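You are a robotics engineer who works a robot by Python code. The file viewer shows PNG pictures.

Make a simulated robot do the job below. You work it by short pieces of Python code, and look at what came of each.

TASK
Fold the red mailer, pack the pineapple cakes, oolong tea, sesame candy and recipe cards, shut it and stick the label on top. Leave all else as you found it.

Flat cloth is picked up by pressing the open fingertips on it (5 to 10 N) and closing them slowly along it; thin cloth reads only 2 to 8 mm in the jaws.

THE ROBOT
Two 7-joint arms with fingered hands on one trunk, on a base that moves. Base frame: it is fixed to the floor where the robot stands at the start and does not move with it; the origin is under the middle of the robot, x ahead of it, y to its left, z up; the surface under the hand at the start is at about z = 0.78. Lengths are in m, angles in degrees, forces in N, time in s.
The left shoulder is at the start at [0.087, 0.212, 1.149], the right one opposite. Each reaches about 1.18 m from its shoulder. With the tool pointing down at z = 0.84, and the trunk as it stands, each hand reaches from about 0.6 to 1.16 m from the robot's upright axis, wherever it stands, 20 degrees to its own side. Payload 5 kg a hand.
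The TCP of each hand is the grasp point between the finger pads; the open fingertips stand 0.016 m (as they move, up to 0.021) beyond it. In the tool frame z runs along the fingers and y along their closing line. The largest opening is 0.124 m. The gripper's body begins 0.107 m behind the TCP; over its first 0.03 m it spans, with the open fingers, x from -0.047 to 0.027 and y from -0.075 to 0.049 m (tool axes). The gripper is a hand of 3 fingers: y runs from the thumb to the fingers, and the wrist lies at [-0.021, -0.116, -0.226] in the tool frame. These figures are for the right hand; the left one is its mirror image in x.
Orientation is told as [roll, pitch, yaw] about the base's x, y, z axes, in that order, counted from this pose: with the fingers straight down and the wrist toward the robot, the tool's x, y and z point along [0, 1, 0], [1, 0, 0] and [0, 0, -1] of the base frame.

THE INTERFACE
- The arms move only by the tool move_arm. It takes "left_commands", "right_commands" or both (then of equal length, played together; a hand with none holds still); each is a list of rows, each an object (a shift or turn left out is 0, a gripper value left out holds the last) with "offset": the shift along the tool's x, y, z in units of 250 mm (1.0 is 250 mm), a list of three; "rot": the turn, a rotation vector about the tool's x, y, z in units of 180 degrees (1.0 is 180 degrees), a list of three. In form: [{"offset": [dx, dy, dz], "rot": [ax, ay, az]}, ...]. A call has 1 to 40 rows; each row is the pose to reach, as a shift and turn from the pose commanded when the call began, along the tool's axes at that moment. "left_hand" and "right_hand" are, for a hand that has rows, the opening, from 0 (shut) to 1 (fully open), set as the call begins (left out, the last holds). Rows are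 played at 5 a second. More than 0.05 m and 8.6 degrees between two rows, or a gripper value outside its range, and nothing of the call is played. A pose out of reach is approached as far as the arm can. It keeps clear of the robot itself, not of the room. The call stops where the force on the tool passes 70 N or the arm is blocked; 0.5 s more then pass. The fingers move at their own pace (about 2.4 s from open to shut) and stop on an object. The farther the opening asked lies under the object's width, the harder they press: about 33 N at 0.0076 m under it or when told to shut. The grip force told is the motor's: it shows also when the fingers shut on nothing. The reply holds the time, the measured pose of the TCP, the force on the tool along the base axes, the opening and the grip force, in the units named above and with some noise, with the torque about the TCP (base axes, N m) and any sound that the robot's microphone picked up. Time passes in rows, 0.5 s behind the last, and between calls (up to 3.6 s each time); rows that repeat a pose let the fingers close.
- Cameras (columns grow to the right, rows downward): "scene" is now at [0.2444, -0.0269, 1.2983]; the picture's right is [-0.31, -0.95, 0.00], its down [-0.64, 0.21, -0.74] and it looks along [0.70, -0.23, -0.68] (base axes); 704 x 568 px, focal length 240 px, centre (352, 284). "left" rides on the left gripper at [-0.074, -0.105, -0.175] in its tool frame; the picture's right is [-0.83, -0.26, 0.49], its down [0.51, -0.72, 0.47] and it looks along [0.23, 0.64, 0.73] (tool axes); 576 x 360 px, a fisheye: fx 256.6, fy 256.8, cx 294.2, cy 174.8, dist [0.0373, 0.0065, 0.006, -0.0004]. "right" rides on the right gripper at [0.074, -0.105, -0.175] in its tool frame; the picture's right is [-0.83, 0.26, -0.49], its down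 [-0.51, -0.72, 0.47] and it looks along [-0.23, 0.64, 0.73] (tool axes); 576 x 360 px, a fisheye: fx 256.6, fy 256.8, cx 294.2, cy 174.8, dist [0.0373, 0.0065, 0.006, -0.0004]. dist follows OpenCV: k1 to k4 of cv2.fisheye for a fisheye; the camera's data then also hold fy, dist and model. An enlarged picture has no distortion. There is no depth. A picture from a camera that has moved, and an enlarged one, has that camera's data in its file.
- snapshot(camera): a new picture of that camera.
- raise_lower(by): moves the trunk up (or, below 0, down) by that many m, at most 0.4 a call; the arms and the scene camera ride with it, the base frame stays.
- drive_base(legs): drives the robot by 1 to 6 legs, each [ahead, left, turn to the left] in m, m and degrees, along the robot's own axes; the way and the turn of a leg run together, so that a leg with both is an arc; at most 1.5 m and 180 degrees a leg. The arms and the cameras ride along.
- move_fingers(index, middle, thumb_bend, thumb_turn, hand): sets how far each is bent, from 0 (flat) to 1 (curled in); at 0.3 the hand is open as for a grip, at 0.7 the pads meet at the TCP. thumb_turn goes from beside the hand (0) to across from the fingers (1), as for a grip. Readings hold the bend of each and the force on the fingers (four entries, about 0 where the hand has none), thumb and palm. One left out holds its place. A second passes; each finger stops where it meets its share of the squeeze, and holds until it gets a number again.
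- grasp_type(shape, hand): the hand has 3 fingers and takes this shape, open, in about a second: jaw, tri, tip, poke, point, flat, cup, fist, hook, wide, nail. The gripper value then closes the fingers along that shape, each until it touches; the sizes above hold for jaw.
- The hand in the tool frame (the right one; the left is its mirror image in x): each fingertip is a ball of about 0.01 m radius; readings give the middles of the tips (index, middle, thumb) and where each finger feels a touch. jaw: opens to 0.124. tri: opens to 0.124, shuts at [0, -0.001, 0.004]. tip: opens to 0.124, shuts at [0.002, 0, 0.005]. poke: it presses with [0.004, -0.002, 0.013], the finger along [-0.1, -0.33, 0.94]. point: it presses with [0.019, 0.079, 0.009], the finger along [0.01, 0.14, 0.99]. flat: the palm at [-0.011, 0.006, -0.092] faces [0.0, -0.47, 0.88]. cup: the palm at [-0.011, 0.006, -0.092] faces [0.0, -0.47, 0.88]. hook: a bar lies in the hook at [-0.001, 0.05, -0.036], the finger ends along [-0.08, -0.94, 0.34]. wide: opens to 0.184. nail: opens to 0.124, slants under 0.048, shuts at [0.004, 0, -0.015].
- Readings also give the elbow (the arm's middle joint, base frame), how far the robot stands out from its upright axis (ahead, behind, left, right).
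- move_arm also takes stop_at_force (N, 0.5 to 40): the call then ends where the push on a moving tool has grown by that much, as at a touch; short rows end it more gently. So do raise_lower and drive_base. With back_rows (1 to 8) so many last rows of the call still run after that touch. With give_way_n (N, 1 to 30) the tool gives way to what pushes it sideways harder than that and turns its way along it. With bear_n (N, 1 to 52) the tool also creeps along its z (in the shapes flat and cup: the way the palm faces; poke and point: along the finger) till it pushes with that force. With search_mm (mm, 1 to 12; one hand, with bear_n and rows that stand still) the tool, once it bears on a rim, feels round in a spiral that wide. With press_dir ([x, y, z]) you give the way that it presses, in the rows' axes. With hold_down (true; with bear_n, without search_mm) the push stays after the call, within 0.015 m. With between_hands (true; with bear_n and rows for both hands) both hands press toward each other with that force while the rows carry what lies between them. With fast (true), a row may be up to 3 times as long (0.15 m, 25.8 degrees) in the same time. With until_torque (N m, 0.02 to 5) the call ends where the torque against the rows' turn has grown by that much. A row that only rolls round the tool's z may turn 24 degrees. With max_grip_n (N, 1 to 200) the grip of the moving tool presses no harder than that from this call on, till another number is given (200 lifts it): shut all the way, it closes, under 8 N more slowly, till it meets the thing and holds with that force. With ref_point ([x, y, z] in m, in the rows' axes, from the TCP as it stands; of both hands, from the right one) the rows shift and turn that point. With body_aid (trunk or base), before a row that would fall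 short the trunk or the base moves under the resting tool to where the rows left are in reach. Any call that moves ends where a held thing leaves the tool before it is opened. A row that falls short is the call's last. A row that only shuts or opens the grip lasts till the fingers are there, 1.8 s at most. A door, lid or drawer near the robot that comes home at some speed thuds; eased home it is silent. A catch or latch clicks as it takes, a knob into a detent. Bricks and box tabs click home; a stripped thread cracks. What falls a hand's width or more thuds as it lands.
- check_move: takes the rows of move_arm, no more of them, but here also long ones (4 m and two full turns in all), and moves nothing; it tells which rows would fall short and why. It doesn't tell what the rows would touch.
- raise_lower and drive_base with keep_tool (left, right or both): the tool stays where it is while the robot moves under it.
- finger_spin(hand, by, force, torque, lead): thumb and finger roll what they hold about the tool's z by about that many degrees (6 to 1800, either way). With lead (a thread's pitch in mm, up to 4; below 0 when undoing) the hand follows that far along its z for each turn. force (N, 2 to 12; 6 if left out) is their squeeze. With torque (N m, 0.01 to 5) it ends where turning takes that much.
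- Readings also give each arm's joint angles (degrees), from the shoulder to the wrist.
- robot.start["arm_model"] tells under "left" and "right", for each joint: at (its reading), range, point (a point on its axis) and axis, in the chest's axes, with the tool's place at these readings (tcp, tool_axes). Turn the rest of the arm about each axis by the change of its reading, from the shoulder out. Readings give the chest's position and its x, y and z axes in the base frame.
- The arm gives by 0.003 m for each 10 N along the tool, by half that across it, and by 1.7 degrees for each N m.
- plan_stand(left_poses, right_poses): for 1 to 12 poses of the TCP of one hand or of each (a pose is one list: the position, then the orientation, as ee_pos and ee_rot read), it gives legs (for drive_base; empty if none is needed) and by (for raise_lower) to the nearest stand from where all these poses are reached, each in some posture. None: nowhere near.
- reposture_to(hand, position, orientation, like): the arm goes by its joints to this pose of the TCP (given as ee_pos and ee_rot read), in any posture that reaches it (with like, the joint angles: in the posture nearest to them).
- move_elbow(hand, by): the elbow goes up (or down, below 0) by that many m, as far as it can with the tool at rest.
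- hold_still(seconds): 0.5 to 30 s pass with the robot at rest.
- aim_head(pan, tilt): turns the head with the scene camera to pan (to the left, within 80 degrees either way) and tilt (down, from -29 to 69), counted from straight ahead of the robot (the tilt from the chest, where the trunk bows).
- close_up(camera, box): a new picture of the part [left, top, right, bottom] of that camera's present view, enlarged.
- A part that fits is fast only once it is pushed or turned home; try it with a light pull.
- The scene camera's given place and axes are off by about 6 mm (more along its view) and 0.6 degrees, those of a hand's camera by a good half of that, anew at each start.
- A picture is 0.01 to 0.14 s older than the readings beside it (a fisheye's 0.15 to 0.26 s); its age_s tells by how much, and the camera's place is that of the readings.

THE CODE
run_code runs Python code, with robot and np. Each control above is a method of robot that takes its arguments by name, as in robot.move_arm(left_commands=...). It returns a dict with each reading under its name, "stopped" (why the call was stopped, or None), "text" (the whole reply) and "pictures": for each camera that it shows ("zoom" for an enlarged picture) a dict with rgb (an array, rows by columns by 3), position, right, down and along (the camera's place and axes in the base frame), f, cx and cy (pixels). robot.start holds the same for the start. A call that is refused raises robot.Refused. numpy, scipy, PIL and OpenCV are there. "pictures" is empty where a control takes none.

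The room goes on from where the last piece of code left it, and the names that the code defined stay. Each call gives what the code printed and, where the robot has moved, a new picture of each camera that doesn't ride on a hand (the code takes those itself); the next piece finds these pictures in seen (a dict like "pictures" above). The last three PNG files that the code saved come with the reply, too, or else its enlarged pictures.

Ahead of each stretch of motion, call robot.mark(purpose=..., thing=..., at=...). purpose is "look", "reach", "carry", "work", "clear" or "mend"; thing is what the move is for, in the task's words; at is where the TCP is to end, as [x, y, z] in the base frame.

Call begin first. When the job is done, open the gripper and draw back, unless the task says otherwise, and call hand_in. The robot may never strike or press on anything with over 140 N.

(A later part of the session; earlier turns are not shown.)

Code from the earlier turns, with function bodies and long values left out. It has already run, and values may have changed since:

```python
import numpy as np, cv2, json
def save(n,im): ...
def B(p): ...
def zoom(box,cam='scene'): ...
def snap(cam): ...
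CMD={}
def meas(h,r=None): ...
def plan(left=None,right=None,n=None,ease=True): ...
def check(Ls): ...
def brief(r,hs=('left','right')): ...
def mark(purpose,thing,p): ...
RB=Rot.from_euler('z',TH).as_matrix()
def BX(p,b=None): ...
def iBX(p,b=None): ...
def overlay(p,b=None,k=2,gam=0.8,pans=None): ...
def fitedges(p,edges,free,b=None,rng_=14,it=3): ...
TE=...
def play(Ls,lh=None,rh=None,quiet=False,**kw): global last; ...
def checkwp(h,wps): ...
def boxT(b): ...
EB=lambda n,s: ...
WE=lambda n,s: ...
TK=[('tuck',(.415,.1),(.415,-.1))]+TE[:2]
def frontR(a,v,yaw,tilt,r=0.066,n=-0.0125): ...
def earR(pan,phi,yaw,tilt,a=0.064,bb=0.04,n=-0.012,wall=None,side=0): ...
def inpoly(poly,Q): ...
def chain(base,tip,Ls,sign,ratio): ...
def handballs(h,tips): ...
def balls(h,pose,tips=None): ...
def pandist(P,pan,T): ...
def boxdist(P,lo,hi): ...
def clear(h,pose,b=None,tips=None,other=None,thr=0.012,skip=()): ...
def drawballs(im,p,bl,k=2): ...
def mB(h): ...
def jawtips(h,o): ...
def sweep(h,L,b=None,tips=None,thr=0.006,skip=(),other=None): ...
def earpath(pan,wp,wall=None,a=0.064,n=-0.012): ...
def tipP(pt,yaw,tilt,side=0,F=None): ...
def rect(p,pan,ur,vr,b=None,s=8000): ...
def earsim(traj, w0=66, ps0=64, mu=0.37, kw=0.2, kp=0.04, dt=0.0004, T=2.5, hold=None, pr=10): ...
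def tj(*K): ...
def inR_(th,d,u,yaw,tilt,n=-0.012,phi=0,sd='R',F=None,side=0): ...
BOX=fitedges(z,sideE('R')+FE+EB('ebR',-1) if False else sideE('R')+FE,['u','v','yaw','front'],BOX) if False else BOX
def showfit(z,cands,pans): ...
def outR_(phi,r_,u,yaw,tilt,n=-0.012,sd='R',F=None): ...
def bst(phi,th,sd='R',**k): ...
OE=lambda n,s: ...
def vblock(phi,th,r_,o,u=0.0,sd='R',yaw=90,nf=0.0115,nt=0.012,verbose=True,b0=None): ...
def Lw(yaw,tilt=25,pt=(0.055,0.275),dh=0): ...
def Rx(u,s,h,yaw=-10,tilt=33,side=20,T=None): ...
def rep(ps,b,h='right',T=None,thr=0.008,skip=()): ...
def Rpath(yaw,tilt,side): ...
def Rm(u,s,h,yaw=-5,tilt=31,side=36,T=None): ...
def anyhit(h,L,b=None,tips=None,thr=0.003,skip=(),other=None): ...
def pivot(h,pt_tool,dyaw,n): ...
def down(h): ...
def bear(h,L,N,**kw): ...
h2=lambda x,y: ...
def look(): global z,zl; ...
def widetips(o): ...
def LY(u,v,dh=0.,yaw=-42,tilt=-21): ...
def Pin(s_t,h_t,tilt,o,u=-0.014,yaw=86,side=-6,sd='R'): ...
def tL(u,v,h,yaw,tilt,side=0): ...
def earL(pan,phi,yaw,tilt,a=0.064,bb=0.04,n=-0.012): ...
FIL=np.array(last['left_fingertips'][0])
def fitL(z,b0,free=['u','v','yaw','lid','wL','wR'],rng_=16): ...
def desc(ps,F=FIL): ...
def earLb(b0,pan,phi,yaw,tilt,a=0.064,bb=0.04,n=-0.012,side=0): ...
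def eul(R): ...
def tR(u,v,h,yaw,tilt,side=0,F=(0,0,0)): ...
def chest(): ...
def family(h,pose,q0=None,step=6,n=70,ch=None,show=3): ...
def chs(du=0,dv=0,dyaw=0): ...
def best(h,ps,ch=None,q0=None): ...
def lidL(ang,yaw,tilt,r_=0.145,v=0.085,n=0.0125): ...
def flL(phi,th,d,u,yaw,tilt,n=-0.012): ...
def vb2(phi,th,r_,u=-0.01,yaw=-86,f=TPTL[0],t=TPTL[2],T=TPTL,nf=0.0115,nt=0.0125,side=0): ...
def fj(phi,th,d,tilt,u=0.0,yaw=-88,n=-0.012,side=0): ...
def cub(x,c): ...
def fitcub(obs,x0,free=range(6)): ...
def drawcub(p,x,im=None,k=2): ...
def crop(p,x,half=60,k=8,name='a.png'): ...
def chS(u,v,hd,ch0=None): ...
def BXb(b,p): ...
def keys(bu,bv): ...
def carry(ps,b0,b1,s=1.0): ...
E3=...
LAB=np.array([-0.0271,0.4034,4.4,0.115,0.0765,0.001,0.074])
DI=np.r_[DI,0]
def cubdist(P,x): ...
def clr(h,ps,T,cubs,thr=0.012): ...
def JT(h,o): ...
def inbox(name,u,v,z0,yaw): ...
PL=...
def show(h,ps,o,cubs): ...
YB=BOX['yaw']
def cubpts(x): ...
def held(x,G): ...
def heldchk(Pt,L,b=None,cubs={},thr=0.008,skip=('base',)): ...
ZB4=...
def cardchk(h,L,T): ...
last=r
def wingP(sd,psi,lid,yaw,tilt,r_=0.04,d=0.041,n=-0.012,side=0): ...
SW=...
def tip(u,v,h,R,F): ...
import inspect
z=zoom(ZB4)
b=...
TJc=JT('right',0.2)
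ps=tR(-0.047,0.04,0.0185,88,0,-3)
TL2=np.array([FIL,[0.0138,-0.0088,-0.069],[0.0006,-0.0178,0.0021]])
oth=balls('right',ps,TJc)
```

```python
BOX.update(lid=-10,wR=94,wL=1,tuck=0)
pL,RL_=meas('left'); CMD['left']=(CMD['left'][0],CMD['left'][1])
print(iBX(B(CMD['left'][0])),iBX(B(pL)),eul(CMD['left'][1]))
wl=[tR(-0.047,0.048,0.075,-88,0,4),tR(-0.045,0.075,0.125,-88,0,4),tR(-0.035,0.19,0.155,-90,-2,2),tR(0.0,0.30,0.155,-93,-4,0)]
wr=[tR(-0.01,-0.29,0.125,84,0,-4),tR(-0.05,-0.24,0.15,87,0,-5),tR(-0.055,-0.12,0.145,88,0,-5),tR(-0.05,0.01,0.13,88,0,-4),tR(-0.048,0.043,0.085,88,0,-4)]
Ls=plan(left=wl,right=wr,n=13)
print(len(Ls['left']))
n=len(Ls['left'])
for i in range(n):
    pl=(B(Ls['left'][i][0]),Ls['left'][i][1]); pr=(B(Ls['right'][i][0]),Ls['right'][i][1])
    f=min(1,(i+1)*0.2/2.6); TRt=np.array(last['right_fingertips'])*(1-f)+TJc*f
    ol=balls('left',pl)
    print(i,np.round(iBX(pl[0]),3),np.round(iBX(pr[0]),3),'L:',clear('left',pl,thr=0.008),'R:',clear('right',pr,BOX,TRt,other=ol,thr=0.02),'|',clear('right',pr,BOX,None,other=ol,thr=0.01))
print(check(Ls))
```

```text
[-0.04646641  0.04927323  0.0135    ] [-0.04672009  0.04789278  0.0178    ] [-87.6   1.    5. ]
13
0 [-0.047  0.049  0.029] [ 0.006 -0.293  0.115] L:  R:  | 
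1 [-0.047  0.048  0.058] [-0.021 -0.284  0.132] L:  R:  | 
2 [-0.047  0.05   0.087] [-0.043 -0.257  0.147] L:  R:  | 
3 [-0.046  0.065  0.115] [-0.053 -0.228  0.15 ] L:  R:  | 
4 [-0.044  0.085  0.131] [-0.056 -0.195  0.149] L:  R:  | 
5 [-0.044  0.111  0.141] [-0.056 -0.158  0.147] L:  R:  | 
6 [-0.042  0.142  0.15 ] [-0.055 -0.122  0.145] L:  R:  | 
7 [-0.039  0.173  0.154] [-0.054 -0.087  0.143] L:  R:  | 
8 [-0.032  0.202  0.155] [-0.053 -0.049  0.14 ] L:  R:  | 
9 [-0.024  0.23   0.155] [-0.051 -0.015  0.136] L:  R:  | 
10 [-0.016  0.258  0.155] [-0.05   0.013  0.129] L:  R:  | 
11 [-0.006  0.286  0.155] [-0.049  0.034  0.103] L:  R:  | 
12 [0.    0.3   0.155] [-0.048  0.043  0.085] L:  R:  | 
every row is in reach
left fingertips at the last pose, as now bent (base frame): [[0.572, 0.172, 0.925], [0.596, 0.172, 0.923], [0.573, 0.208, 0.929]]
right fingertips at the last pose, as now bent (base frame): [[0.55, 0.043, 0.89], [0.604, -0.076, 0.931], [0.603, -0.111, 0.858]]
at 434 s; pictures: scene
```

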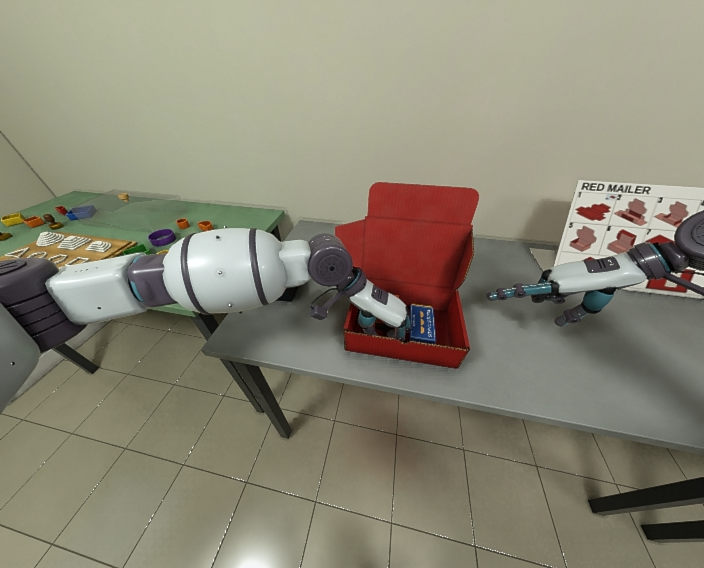

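```python
mark('reach','red mailer (left wing; right hand to hold the floor)',wl[-1][0])
r=play(Ls,rh=0.2)
r=robot.move_fingers(index=0,middle=1,hand='left'); last=r; brief(r)
z=zoom([270,170,540,388])
```

```text
t 437.3 stopped: None
left tcp [-0.0856  0.3251  0.1502] err [ 0.002   0.0006 -0.0048] F [-0.2 -0.1 -0.3] gap 0.0244 grip 0.0 ff [0.0, 0.0, 0.0, 0.0, 0.1, 0.0] q [117, 50, -80, 98, 115, -78, -58]
    tips [[-0.094, 0.3044, 0.1435], [-0.0711, 0.3026, 0.1435], [-0.0848, 0.3486, 0.1478]] elbow [-0.44  0.65  0.34]
right tcp [-0.1332  0.0669  0.0825] err [ 0.0003 -0.0003 -0.0025] F [0.1 0.2 0.4] gap 0.0265 grip 0.0 ff [0.1, 0.0, 0.0, 0.0, 0.1, 0.0] q [-36, 129, 57, 125, 94, -32, -10]
    tips [[-0.1402, 0.0883, 0.0775], [-0.1166, 0.0882, 0.0787], [-0.1335, 0.0428, 0.0799]] elbow [-0.23 -0.45  0.47]
  > left joints allow a turn about the tool's z of: [130.0, -210.0]
  > right joints allow a turn about the tool's z of: [120.0, -100.0]
t 438.5 stopped: None
left tcp [-0.0856  0.3252  0.1501] err [ 0.      0.0001 -0.0001] F [-0.1 -0.3  0.1] gap 0.0955 grip 0.1 ff [0.1, 0.0, 0.0, 0.0, 0.1, 0.0] q [117, 50, -80, 98, 115, -78, -58]
    tips [[-0.1023, 0.2398, 0.147], [-0.0704, 0.3447, 0.1786], [-0.0866, 0.3503, 0.1476]] elbow [-0.44  0.65  0.34]
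right tcp [-0.1331  0.0668  0.0824] err [ 0.0004 -0.0004 -0.0026] F [-0.5 -0.2 -1. ] gap 0.0265 grip 0.1 ff [0.0, 0.0, 0.0, 0.0, 0.0, 0.1] q [-36, 129, 57, 125, 94, -32, -10]
    tips [[-0.1401, 0.0883, 0.0773], [-0.1165, 0.0882, 0.0785], [-0.1334, 0.0427, 0.0799]] elbow [-0.23 -0.45  0.47]
  > left_mean force: [0.1, -0.26, 0.29]
  > right_mean force: [0.05, -0.05, 0.12]
at 438 s; pictures: scene, 709_zoom.png
```

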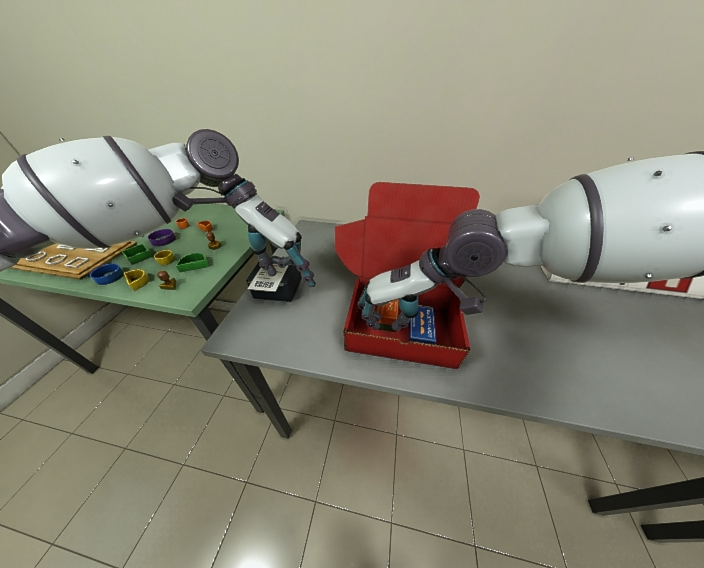

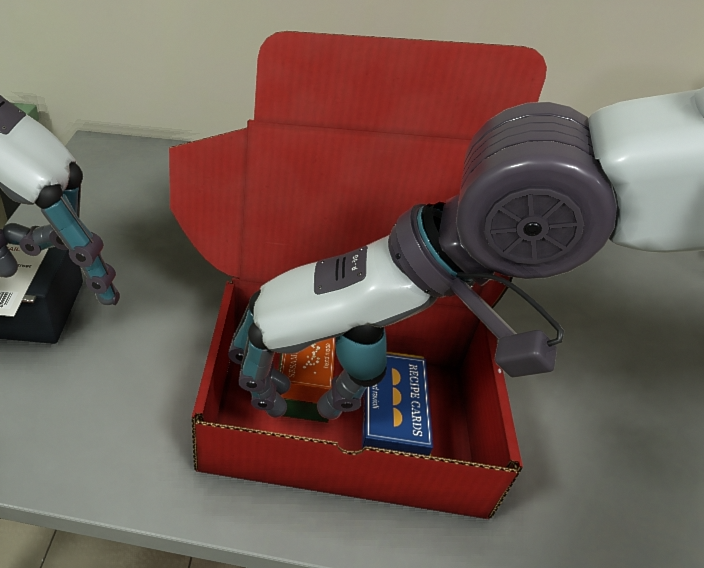

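```python
CMD['right']=(meas('right')[0],CMD['right'][1])
bb=fitedges(z,[('tuck',(0.415,0.1),(0.415,-0.1)),('tuck',(0.338,0.115),(0.4,0.115)),('wL',(0.243,0.193),(0.306,0.193)),('wL',(0.306,0.193),(0.332,0.12)),('wL',(0.2,0.167),(0.22,0.181))],['lid','wL'],BOX)
wl=[tL(0.045,0.207,0.120,-95,-4),wingP('L',1,-10,96,-4,n=0.012,d=0.085),wingP('L',1,-10,96,-4,n=-0.026,d=0.074),wingP('L',1,-10,96,-4,n=-0.024,d=0.043)]
wr=[tR(-0.048,0.043,0.0215,88,0,-4)]
Ls=plan(left=wl,right=wr,n=9)
TL2=np.array([FIL,[0.0138,-0.0088,-0.069],last['left_fingertips'][2]])
for i,(p,R) in enumerate(Ls['left']):
    ps=(B(p),R); print(i,desc(ps),clear('left',ps,BOX,TL2,thr=0.012),'|',clr('left',ps,TL2,{'label':LAB,'disp':DI},thr=0.02))
print(check(Ls).split('\n')[0])
```

```text
{'lid': -11.672, 'wL': -2.7749} 45 of 45 med px 0.76
0 [-0.012  0.187  0.16 ]  | 
1 [0.004 0.197 0.139]  | 
2 [0.023 0.204 0.125]  | thumbtip-label 15, thumbtip-disp 17
3 [0.043 0.207 0.12 ]  | thumbtip-label 9, thumbtip-disp 11
4 [0.066 0.207 0.124]  | thumbtip-label 13, thumbtip-disp 15
5 [0.09  0.203 0.126] index-wL 11, indextip-wL 11 | thumbtip-label 15, thumbtip-disp 17
6 [0.116 0.196 0.12 ]  | thumbtip-disp 11
7 [0.121 0.18  0.119] index-wL 11 | thumbtip-disp 11
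8 [0.118 0.163 0.12 ] index-wL 5, indextip-wL 9 | thumbtip-disp 17
every row is in reach
at 438 s; pictures: scene
```

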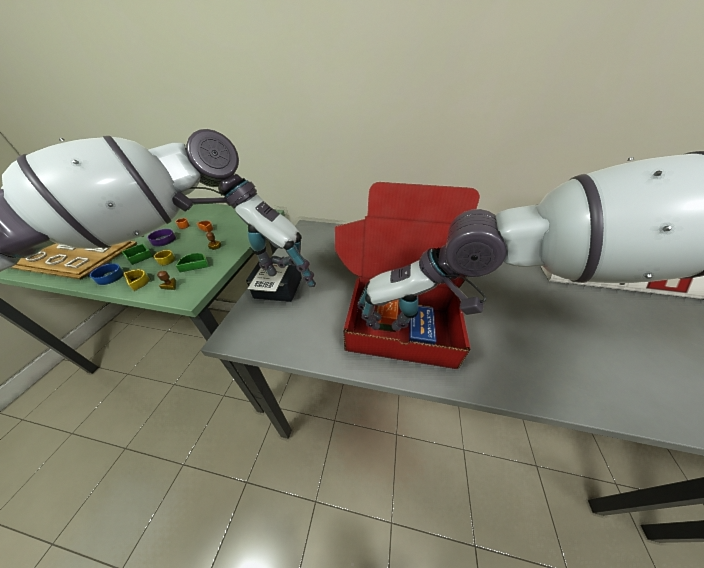

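```python
wl=[tL(0.045,0.208,0.121,-95,-9),wingP('L',0,-10,96,-9,n=0.012,d=0.087),wingP('L',0,-11,96,-9,n=-0.026,d=0.076),wingP('L',0,-11,96,-8,n=-0.025,d=0.043)]
Ls=plan(left=wl,right=wr,n=10)
for i,(p,R) in enumerate(Ls['left']):
    ps=(B(p),R); print(i,desc(ps),clear('left',ps,dict(BOX,lid=-11,wL=-1),TL2,thr=0.008),'|',clr('left',ps,TL2,{'label':LAB,'disp':DI},thr=0.02))
t=check(Ls); print(t.split('\n')[0])
assert t.startswith('every')
mark('reach','red mailer (left wing)',wl[-1][0])
r=play(Ls)
mark('work','red mailer (hold the floor down)',wr[-1][0])
r=bear('right',[CMD['right']]*3,22)
z=zoom([270,170,540,388])
```

```text
0 [-0.013  0.186  0.162]  | 
1 [0.003 0.196 0.144]  | 
2 [0.021 0.203 0.13 ]  | 
3 [0.039 0.207 0.122]  | 
4 [0.058 0.209 0.122]  | 
5 [0.08  0.208 0.126]  | 
6 [0.103 0.202 0.123] index-wL 7, indextip-wL 7 | 
7 [0.122 0.196 0.119]  | 
8 [0.123 0.178 0.118] index-wL 7 | 
9 [0.121 0.163 0.119] index-wL 2 | 
every row is in reach
t 440.9 stopped: None
left tcp [0.0606 0.3095 0.1057] err [-0.0009  0.0006  0.0008] F [ 0.2 -0.9 -0.6] gap 0.1338 grip 0.1 ff [0.0, 0.0, 0.0, 0.0, 0.1, 0.0] q [116, 32, -81, 70, 110, -83, -71]
    tips [[0.0315, 0.1878, 0.1204], [0.0749, 0.3074, 0.176], [0.0628, 0.3331, 0.1057]] elbow [-0.32  0.55  0.33]
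right tcp [-0.135   0.0662  0.0207] err [-0.0014 -0.001  -0.0008] F [ 0.2 -0.6 -0.9] gap 0.0265 grip 0.0 ff [0.0, 0.0, 0.1, 0.0, 0.0, 0.0] q [-41, 131, 54, 123, 86, -28, -6]
    tips [[-0.142, 0.0876, 0.0157], [-0.1184, 0.0876, 0.0169], [-0.1352, 0.0421, 0.0181]] elbow [-0.22 -0.44  0.44]
  > left joints allow a turn about the tool's z of: [100.0, -230.0]
  > right joints allow a turn about the tool's z of: [0.0, -100.0]
t 442.0 stopped: None
right tcp [-0.1344  0.0707  0.0202] err [-0.0008  0.0034 -0.0013] F [-1.3  4.3 19.5] gap 0.0237 grip 3.9 ff [17.5, 0.0, 0.1, 0.1, 1.6, 0.0] q [-41, 131, 54, 123, 85, -26, -6]
    tips [[-0.1416, 0.089, 0.0156], [-0.1178, 0.0886, 0.0172], [-0.1348, 0.0549, 0.018]] elbow [-0.22 -0.44  0.44]
  > left_mean force: [0.24, 0.09, -0.09]
  > right_mean force: [-0.19, 0.99, 15.09]
  > right_still pressing with: 22
  > right_touch: [[0.0134, 0.0184, 0.0153], -, [0.0054, -0.019, 0.0144]]
  > right joints allow a turn about the tool's z of: [0.0, 0.0]
at 442 s; pictures: scene, 716_zoom.png
```

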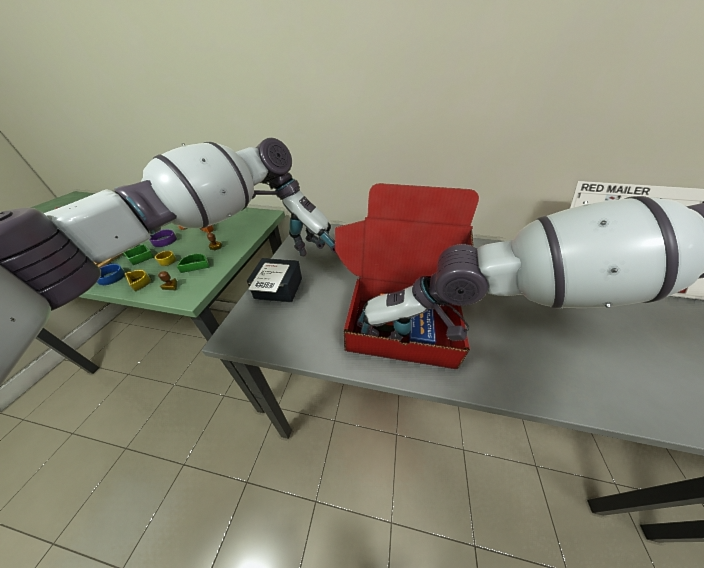

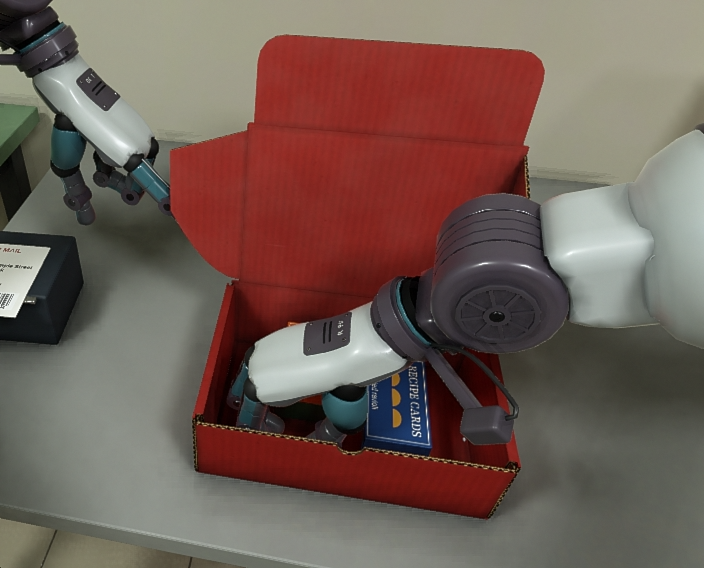

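```python
pr=(B(meas('right')[0]),meas('right')[1])
for ld in (-10,-5,0,3): print(ld,clear('right',pr,dict(BOX,lid=ld),thr=0.03,skip=('base','table','front','inL','spL','efL','outL')))
tl=[-8,-8,-7,-6,-5,-4,-4,-4,-4]
wl=[wingP('L',s[0],s[1],s[2],t_) for s,t_ in zip(SW,tl)]
Ls=plan(left=wl,n=16)
for i,(p,R) in enumerate(Ls['left']):
    ps=(B(p),R); c=clr('left',ps,TL2,{'label':LAB,'disp':DI},thr=0.022)
    if c: print(i,desc(ps),c)
t=check(Ls); print(t.split('\n')[0])
```

```text
-10 
-5 wrist-wR 22
0 wrist-wR 13
3 wrist-wR 9
every row is in reach
at 442 s; pictures: scene
```

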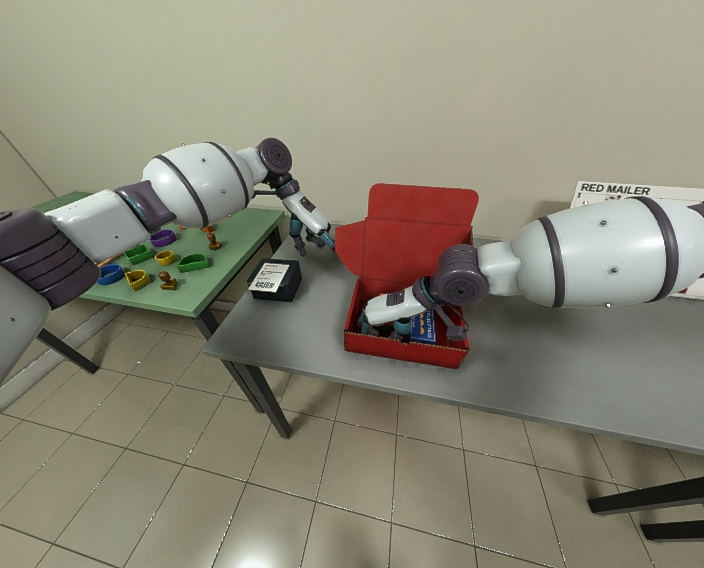

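```python
pe=tL(0.092,0.079,0.133,-60,-4)
Ls=plan(left=wl[:-1]+[pe],n=18)
mark('work','red mailer (fold the left wing)',pe[0])
r=play(Ls,stop_at_force=8)
print(desc((B(meas('left')[0]),meas('left')[1]),np.array(r['left_fingertips'][0])))
z=zoom([270,170,540,388])
```

```text
t 446.6 stopped: stopped in row 9 (left hand): the force on the tool changed by as much as was asked; the commanded pose now lies on the row's line, as far along as the tool got
left tcp [-0.029   0.296   0.1087] err [ 0.013   0.0793 -0.002 ] F [1.7 2.6 0.4] gap 0.1328 grip 1.1 ff [2.9, 0.1, 0.1, 0.0, 0.0, 0.0] q [116, 44, -82, 92, 108, -72, -50]
    tips [[-0.0264, 0.1726, 0.1281], [-0.0148, 0.2997, 0.179], [-0.0321, 0.3194, 0.1078]] elbow [-0.39  0.62  0.33]
  > left_touch: [[-0.0182, 0.1311, -0.0303], -, -]
  > right_still pressing with: 22
  > right_touch: [[0.0138, 0.0177, 0.015], -, [0.0067, -0.0223, 0.0157]]
  > left joints allow a turn about the tool's z of: [130.0, -200.0]
  > stopped in row 9 (left hand): the force on the tool changed by as much as was asked; the commanded pose now lies on the row's line, as far along as the tool got
[0.06  0.148 0.128]
at 447 s; pictures: scene, 721_zoom.png
```

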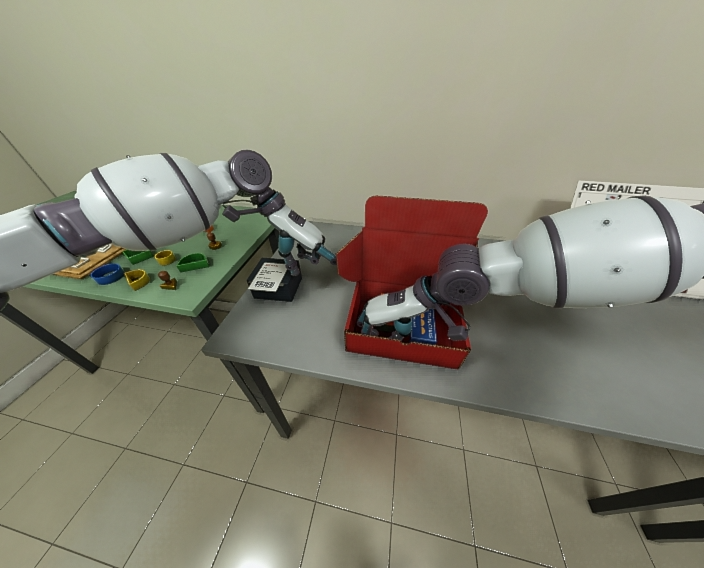

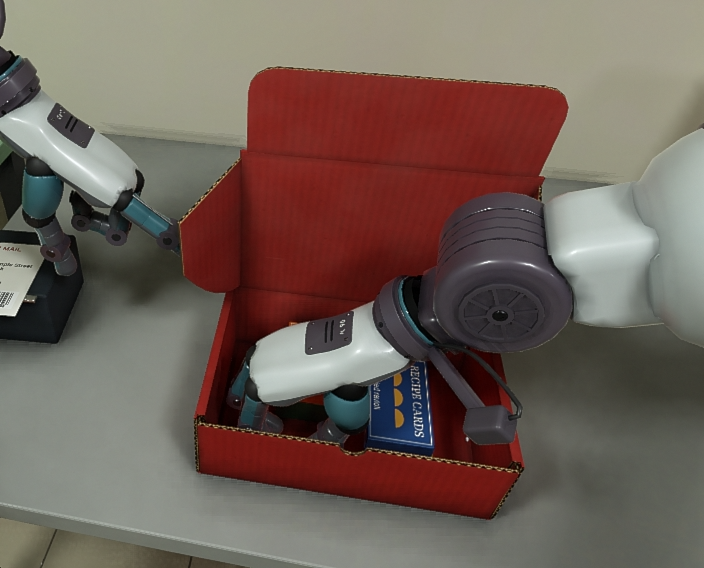

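```python
bb=fitedges(z,[('tuck',(0.415,0.1),(0.415,-0.1)),('tuck',(0.338,0.115),(0.4,0.115)),('tuck',(0.338,-0.115),(0.4,-0.115)),('wL',(0.243,0.193),(0.306,0.193)),('wL',(0.306,0.193),(0.332,0.12)),('wL',(0.2,0.167),(0.22,0.181))],['lid','wL','tuck'],dict(BOX,lid=6,wL=50),rng_=25)
save('o1.png',overlay(z,bb))
z2=zoom([325,245,385,300]); save('o2.png',overlay(z2,bb,k=1,gam=0.6,pans=['none']))
zl=snap('left'); save('o3.png',cv2.resize(zl['rgb'],None,fx=2,fy=2,interpolation=cv2.INTER_CUBIC))
print(r['text'])
```

```text
{'lid': 9.0194, 'wL': 56.4005, 'tuck': -4.1178} 53 of 54 med px 0.3
time_s: 446.6
left_ee_pos: [0.6392, 0.1779, 0.8887]
left_ee_rot: [0.0, 6.1, -68.5]
left_ft_force: [1.0, 2.9, 0.4]
left_ft_torque: [-0.03, 0.0, 0.12]
left_finger_gap: 0.1328
left_gripper_force: 1.1
left_shape: fingers
left_bend: [0.0, 1.0, 0.62, 1.0]
left_finger forces: [2.9, 0.1, 0.1, 0.0, 0.0, 0.0]
left_fingertips: [[-0.0134, 0.1199, -0.0323], [0.0145, -0.0093, -0.0697], [-0.0001, -0.0234, 0.0034]]
left_touch: [[-0.0182, 0.1311, -0.0303], -, -]
left_joint angles: [115.7, 43.9, -81.8, 92.1, 107.8, -72.4, -49.6]
left_elbow: [0.2067, 0.4033, 1.1067]
right_ee_pos: [0.5906, -0.0685, 0.7991]
right_ee_rot: [-4.1, -0.5, 102.4]
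right_ft_force: [-0.5, 1.2, 20.8]
right_still pressing with: 22
right_ft_torque: [0.14, 0.24, -0.06]
right_finger_gap: 0.0245
right_gripper_force: 0.7
right_shape: jaw
right_bend: [0.65, 0.62, 0.62, 1.0]
right_finger forces: [14.9, 0.1, 0.0, 0.1, 6.0, 0.0]
right_fingertips: [[0.009, 0.0178, 0.0039], [-0.0164, 0.0219, 0.0058], [0.0016, -0.0188, 0.0021]]
right_touch: [[0.0138, 0.0177, 0.015], -, [0.0067, -0.0223, 0.0157]]
right_joint angles: [-41.0, 130.7, 53.9, 122.9, 85.6, -26.7, -6.5]
right_elbow: [0.6355, -0.5809, 1.2174]
left joints allow a turn about the tool's z of: [130.0, -200.0]
trunk travel left (down, up): [-0.338, 0.225]
robot x, y, heading: [0.0231, -0.2619, 25.5]
stands out: [0.84, 0.288, 0.605, 0.646]
chest position: [0.0831, -0.2283, 1.158]
chest axes: [[0.755, 0.3635, -0.5457], [-0.4342, 0.9008, -0.0007], [0.4913, 0.2375, 0.838]]
head pan, tilt: [0.1, 41.9]
stopped in row 9 (left hand): the force on the tool changed by as much as was asked; the commanded pose now lies on the row's line, as far along as the tool got
at 447 s; pictures: o1.png, o2.png, o3.png
```

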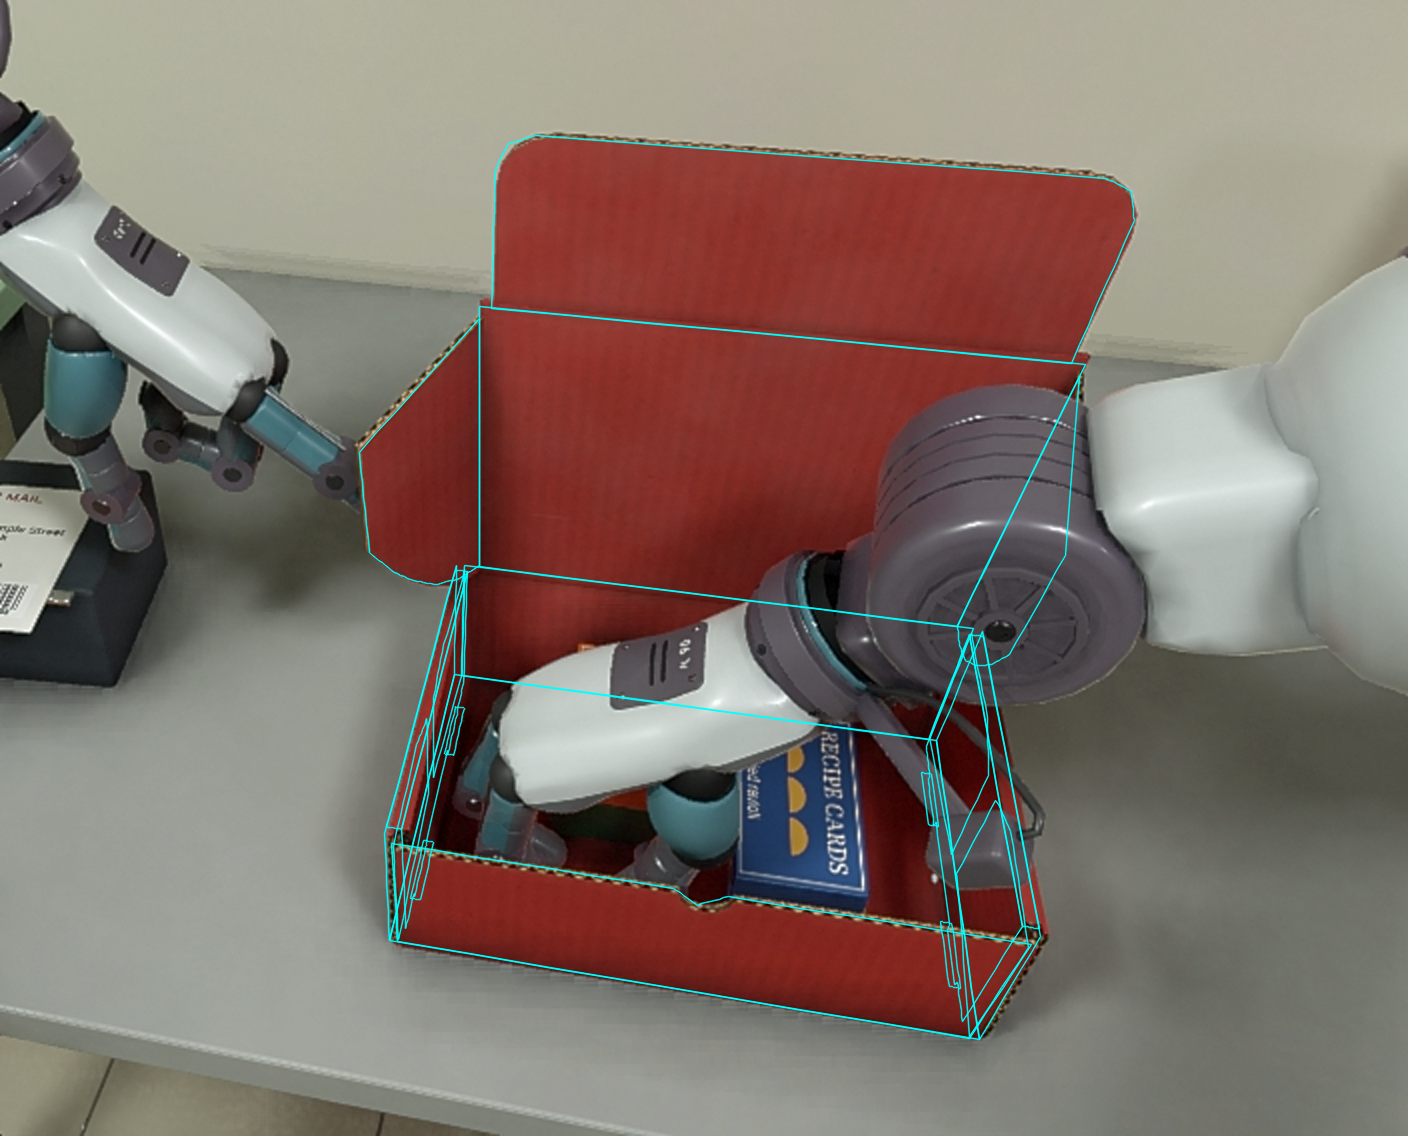

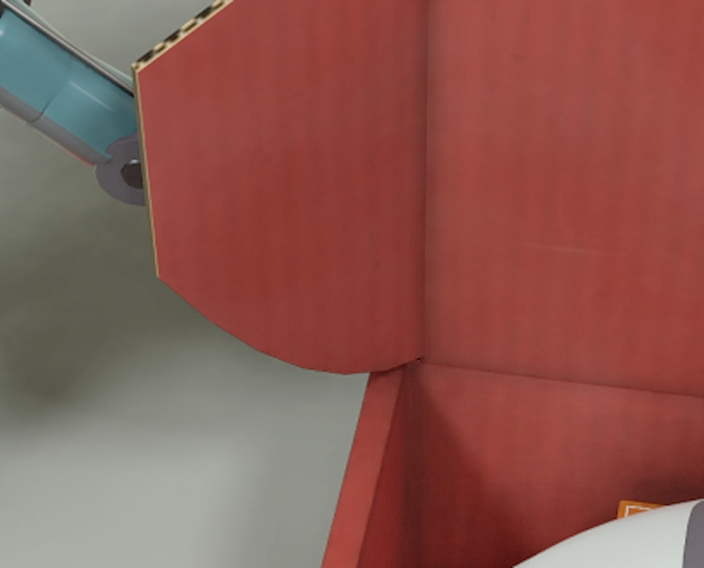

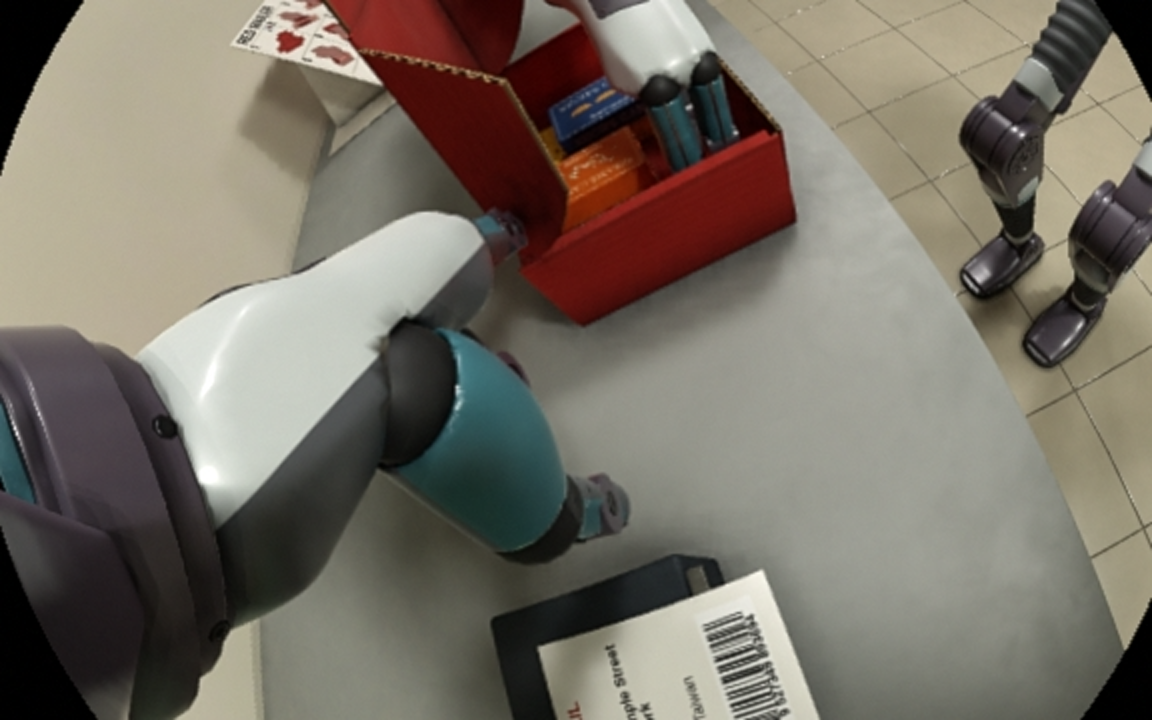

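```python
wl2=[tL(0.067,0.145,0.128,-84,-6),tL(0.067,0.136,0.128,-81,-6),tL(0.064,0.122,0.128,-76,-5)]
Ls=plan(left=wl2,n=4,ease=False)
mark('work','red mailer (fold the left wing)',pe[0])
r=play(Ls,stop_at_force=8)
print(desc((B(meas('left')[0]),meas('left')[1]),np.array(r['left_fingertips'][0])))
z=zoom([270,170,540,388])
```

```text
t 449.0 stopped: stopped in row 4 (left hand): the force on the tool changed by as much as was asked; the commanded pose now lies on the row's line, as far along as the tool got
left tcp [-0.0288  0.2803  0.1081] err [0.0087 0.0116 0.0003] F [ 3.2  6.2 -0.7] gap 0.1284 grip 3.7 ff [7.2, 0.0, 0.1, 0.1, 0.0, 0.0] q [115, 44, -82, 95, 104, -69, -41]
    tips [[-0.0216, 0.161, 0.1225], [-0.0155, 0.2855, 0.1785], [-0.0343, 0.3032, 0.1072]] elbow [-0.4   0.62  0.33]
  > left_touch: [[-0.028, 0.1255, -0.0245], -, -]
  > right_still pressing with: 22
  > right_touch: [[0.014, 0.0174, 0.0148], -, [0.0059, -0.0236, 0.0152]]
  > left joints allow a turn about the tool's z of: [140.0, -210.0]
  > stopped in row 4 (left hand): the force on the tool changed by as much as was asked; the commanded pose now lies on the row's line, as far along as the tool got
[0.065 0.136 0.122]
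at 449 s; pictures: scene, 726_zoom.png
```

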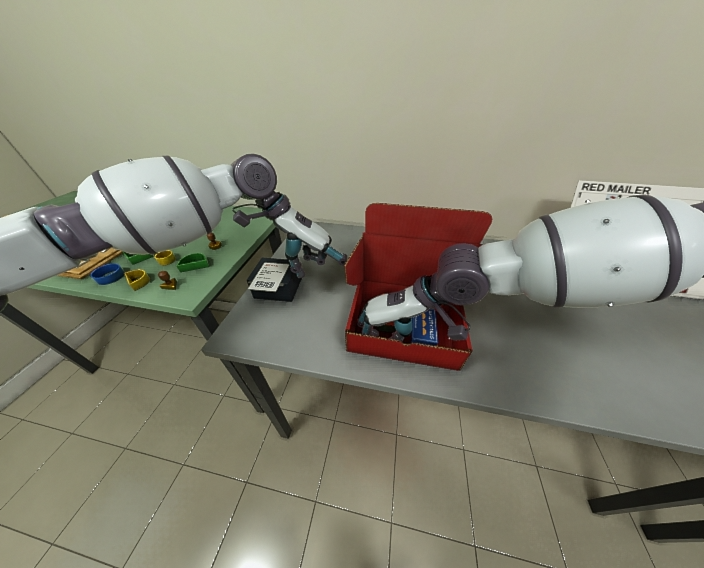

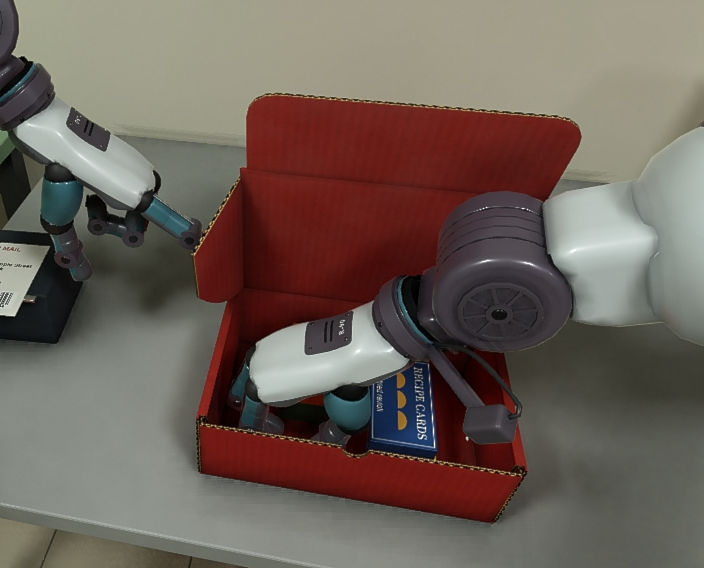

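```python
bb=fitedges(z,[('tuck',(0.415,0.1),(0.415,-0.1)),('tuck',(0.338,0.115),(0.4,0.115)),('tuck',(0.338,-0.115),(0.4,-0.115)),('wL',(0.243,0.193),(0.306,0.193)),('wL',(0.306,0.193),(0.332,0.12)),('base',(-0.0875,0.12),(-0.0875,-0.12))],['v','lid','wL','tuck'],dict(BOX,lid=17,wL=68),rng_=25)
print('R force',np.round(np.array(r['right_ft_force'])@RB,1))
wl2=[tL(0.058,0.145,0.126,-82,-6),tL(0.046,0.144,0.124,-82,-6),tL(0.042,0.130,0.124,-79,-6),tL(0.044,0.114,0.126,-74,-5)]
Ls=plan(left=wl2,n=6,ease=False)
mark('work','red mailer (fold the left wing)',pe[0])
r=play(Ls,stop_at_force=10)
print(desc((B(meas('left')[0]),meas('left')[1]),np.array(r['left_fingertips'][0])))
z=zoom([270,170,540,388])
```

```text
{'v': 0.0201, 'lid': 16.6787, 'wL': 67.1409, 'tuck': -3.8852} 53 of 54 med px 0.27
R force [-2.3 -0.1 21.8]
t 453.1 stopped: None
left tcp [-0.0609  0.2575  0.1052] err [ 0.0008 -0.0024 -0.0006] F [-0.   0.2  0.2] gap 0.1314 grip 0.0 ff [0.1, 0.0, 0.1, 0.0, 0.0, 0.0] q [115, 46, -82, 101, 103, -66, -36]
    tips [[-0.0466, 0.1364, 0.1264], [-0.0476, 0.2647, 0.1754], [-0.0668, 0.2803, 0.1037]] elbow [-0.41  0.63  0.32]
  > right_still pressing with: 22
  > right_touch: [[0.0138, 0.0172, 0.0145], -, [0.0057, -0.0255, 0.0156]]
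  > left joints allow a turn about the tool's z of: [150.0, -190.0]
[0.04  0.112 0.126]
at 453 s; pictures: scene, 729_zoom.png
```

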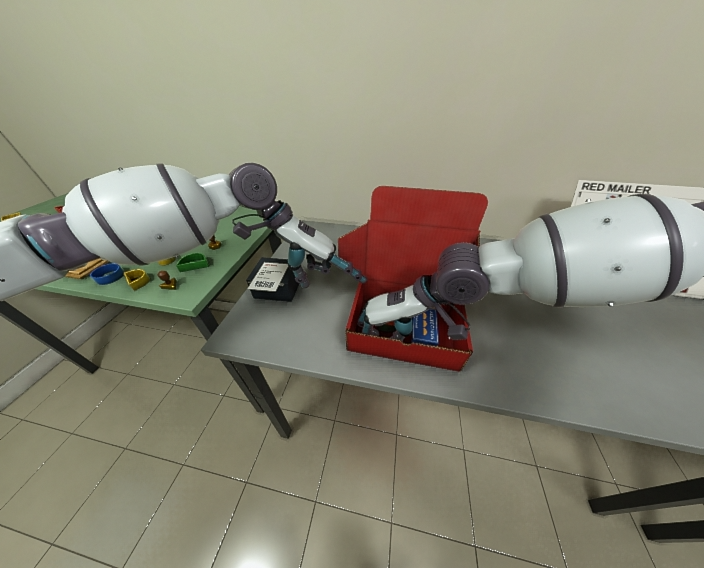

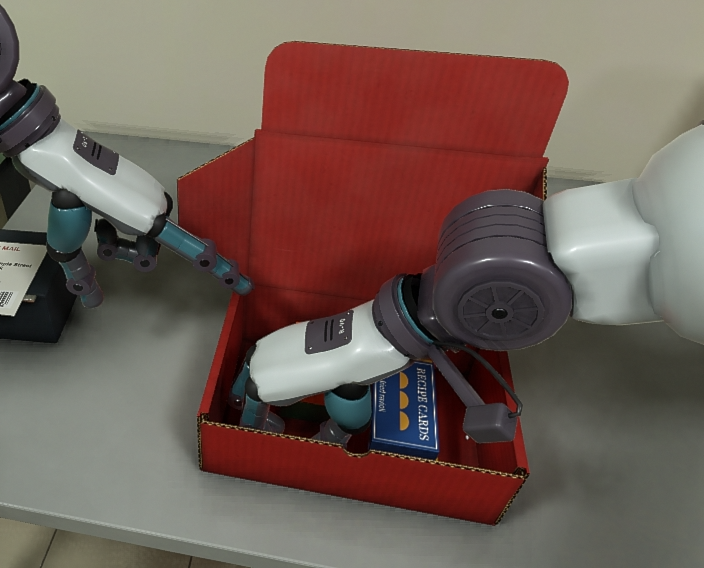

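```python
EF=[('base',(-0.0875,0.12),(-0.0875,-0.12)),('tuck',(0.415,0.1),(0.415,-0.1)),('tuck',(0.338,0.115),(0.4,0.115)),('tuck',(0.338,-0.115),(0.4,-0.115)),('wL',(0.306,0.193),(0.332,0.12)),('wL',(0.28,0.193),(0.306,0.193)),('outL',(-0.08,0.214),(0.05,0.214)),('front',(-0.09,0.133),(-0.165,0.133))]
bb=fitedges(z,EF,['u','v','yaw','lid','wL','tuck'],dict(BOX,v=0.019,lid=-4,wL=22),rng_=20)
bb2=fitedges(z,EF[:6],['u','v','yaw','lid','wL','tuck'],bb,rng_=10)
save('o1.png',overlay(z,bb))
```

```text
{'u': -0.0871, 'v': 0.0175, 'yaw': -0.7027, 'lid': -2.4719, 'wL': 34.3922, 'tuck': -2.9982} 72 of 72 med px 0.29
{'u': -0.0873, 'v': 0.0178, 'yaw': -0.8463, 'lid': -2.4944, 'wL': 34.6686, 'tuck': -3.1557} 54 of 54 med px 0.21
at 453 s; pictures: o1.png
```

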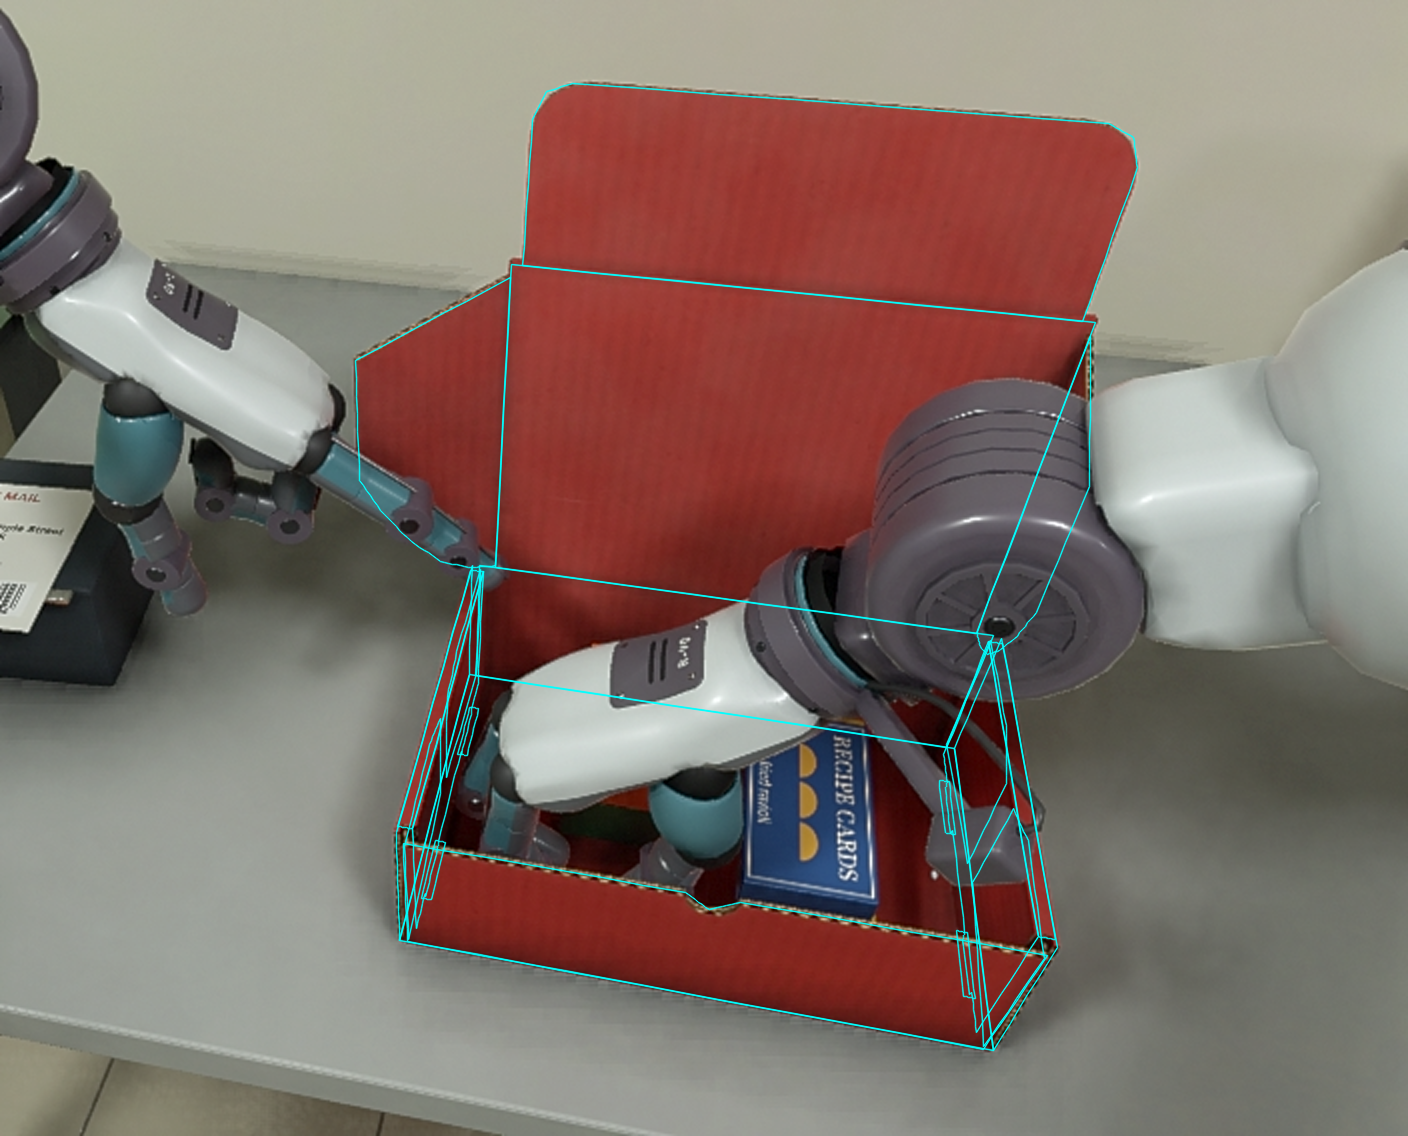

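```python
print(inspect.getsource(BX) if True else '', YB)
BOX.update(u=-0.0872,v=0.0176,yaw=-0.75,lid=-2.5,wL=34.5,tuck=-2); YB=BOX['yaw']
CMD['left']=(meas('left')[0],CMD['left'][1])
print(desc((B(CMD['left'][0]),CMD['left'][1])))
def wingco(ps,lid,sd=1):
    P=iBX(ps[0]+RB.T@ps[1]@FIL); t=np.radians(lid); D=P[[0,2]]-[0.0875,0.084]
    r_=D@[-np.sin(t),np.cos(t)]; off=D@[-np.cos(t),-np.sin(t)]; dv=P[1]-0.12; dist=np.hypot(off,dv); d=np.sqrt(max(dist**2-0.012**2,0))
    return round(r_*1000),round(d*1000),round(np.degrees(np.arctan2(off,dv)+np.arcsin(min(1,0.012/dist)))%360),round(1000*np.interp(r_,[.001,.004,.013,.03,.05,.073],[0,.015,.031,.047,.061,.073]))
wa=[tL(0.030,0.16,0.128,-80,-8),tL(0.036,0.196,0.128,-86,-9),tL(0.066,0.200,0.128,-90,-9),wingP('L',34.5,-2.5,90,-9,r_=0.046,d=0.049,n=-0.022)]
S2=[(45,-2,89,-9,0.047),(62,-2,86,-8,0.047),(85,-3,81,-7,0.047),(105,-8,76,-6,0.046),(130,-13,70,-5,0.044),(152,-15,65,-4,0.043),(168,-16,62,-4,0.042)]
wb=[wingP('L',s[0],s[1],s[2],s[3],r_=0.046,d=s[4]) for s in S2]
pe=tL(0.093,0.079,0.135,-60,-4)
La=plan(left=wa,n=7)
for i,(p,R) in enumerate(La['left']):
    ps=(B(p),R); print(i,desc(ps),clear('left',ps,BOX,TL2,thr=0.012),'|',clr('left',ps,TL2,{'label':LAB,'disp':DI},thr=0.02))
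for w in wb+[pe]: print(desc(w),[wingco(w,l) for l in (-20,-10,-3,5,15)])
```

```text
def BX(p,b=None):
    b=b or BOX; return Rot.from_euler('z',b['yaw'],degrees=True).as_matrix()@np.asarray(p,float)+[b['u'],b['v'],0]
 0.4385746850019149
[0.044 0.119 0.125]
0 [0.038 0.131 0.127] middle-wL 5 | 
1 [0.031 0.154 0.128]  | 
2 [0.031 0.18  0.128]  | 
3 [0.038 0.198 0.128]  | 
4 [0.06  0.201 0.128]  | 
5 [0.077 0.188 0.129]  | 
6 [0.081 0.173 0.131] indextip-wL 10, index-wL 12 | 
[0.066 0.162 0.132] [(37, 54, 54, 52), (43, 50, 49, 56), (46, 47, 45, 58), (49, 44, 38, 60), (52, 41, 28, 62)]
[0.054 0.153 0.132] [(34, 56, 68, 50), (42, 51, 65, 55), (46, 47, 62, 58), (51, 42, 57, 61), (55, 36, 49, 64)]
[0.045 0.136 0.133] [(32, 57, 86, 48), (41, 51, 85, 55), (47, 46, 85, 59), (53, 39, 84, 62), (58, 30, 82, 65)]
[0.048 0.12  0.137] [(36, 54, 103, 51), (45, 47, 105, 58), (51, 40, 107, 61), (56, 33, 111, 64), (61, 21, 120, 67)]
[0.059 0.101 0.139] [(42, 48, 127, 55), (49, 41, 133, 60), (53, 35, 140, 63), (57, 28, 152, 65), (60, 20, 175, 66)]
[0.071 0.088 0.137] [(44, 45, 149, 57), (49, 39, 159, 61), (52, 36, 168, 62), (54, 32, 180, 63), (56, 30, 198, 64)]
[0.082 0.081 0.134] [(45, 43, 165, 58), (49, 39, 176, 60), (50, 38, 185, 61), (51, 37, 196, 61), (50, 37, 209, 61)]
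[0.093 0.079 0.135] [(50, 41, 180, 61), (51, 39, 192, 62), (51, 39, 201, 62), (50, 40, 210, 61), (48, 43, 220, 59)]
at 453 s; pictures: none, as the robot has not moved
```

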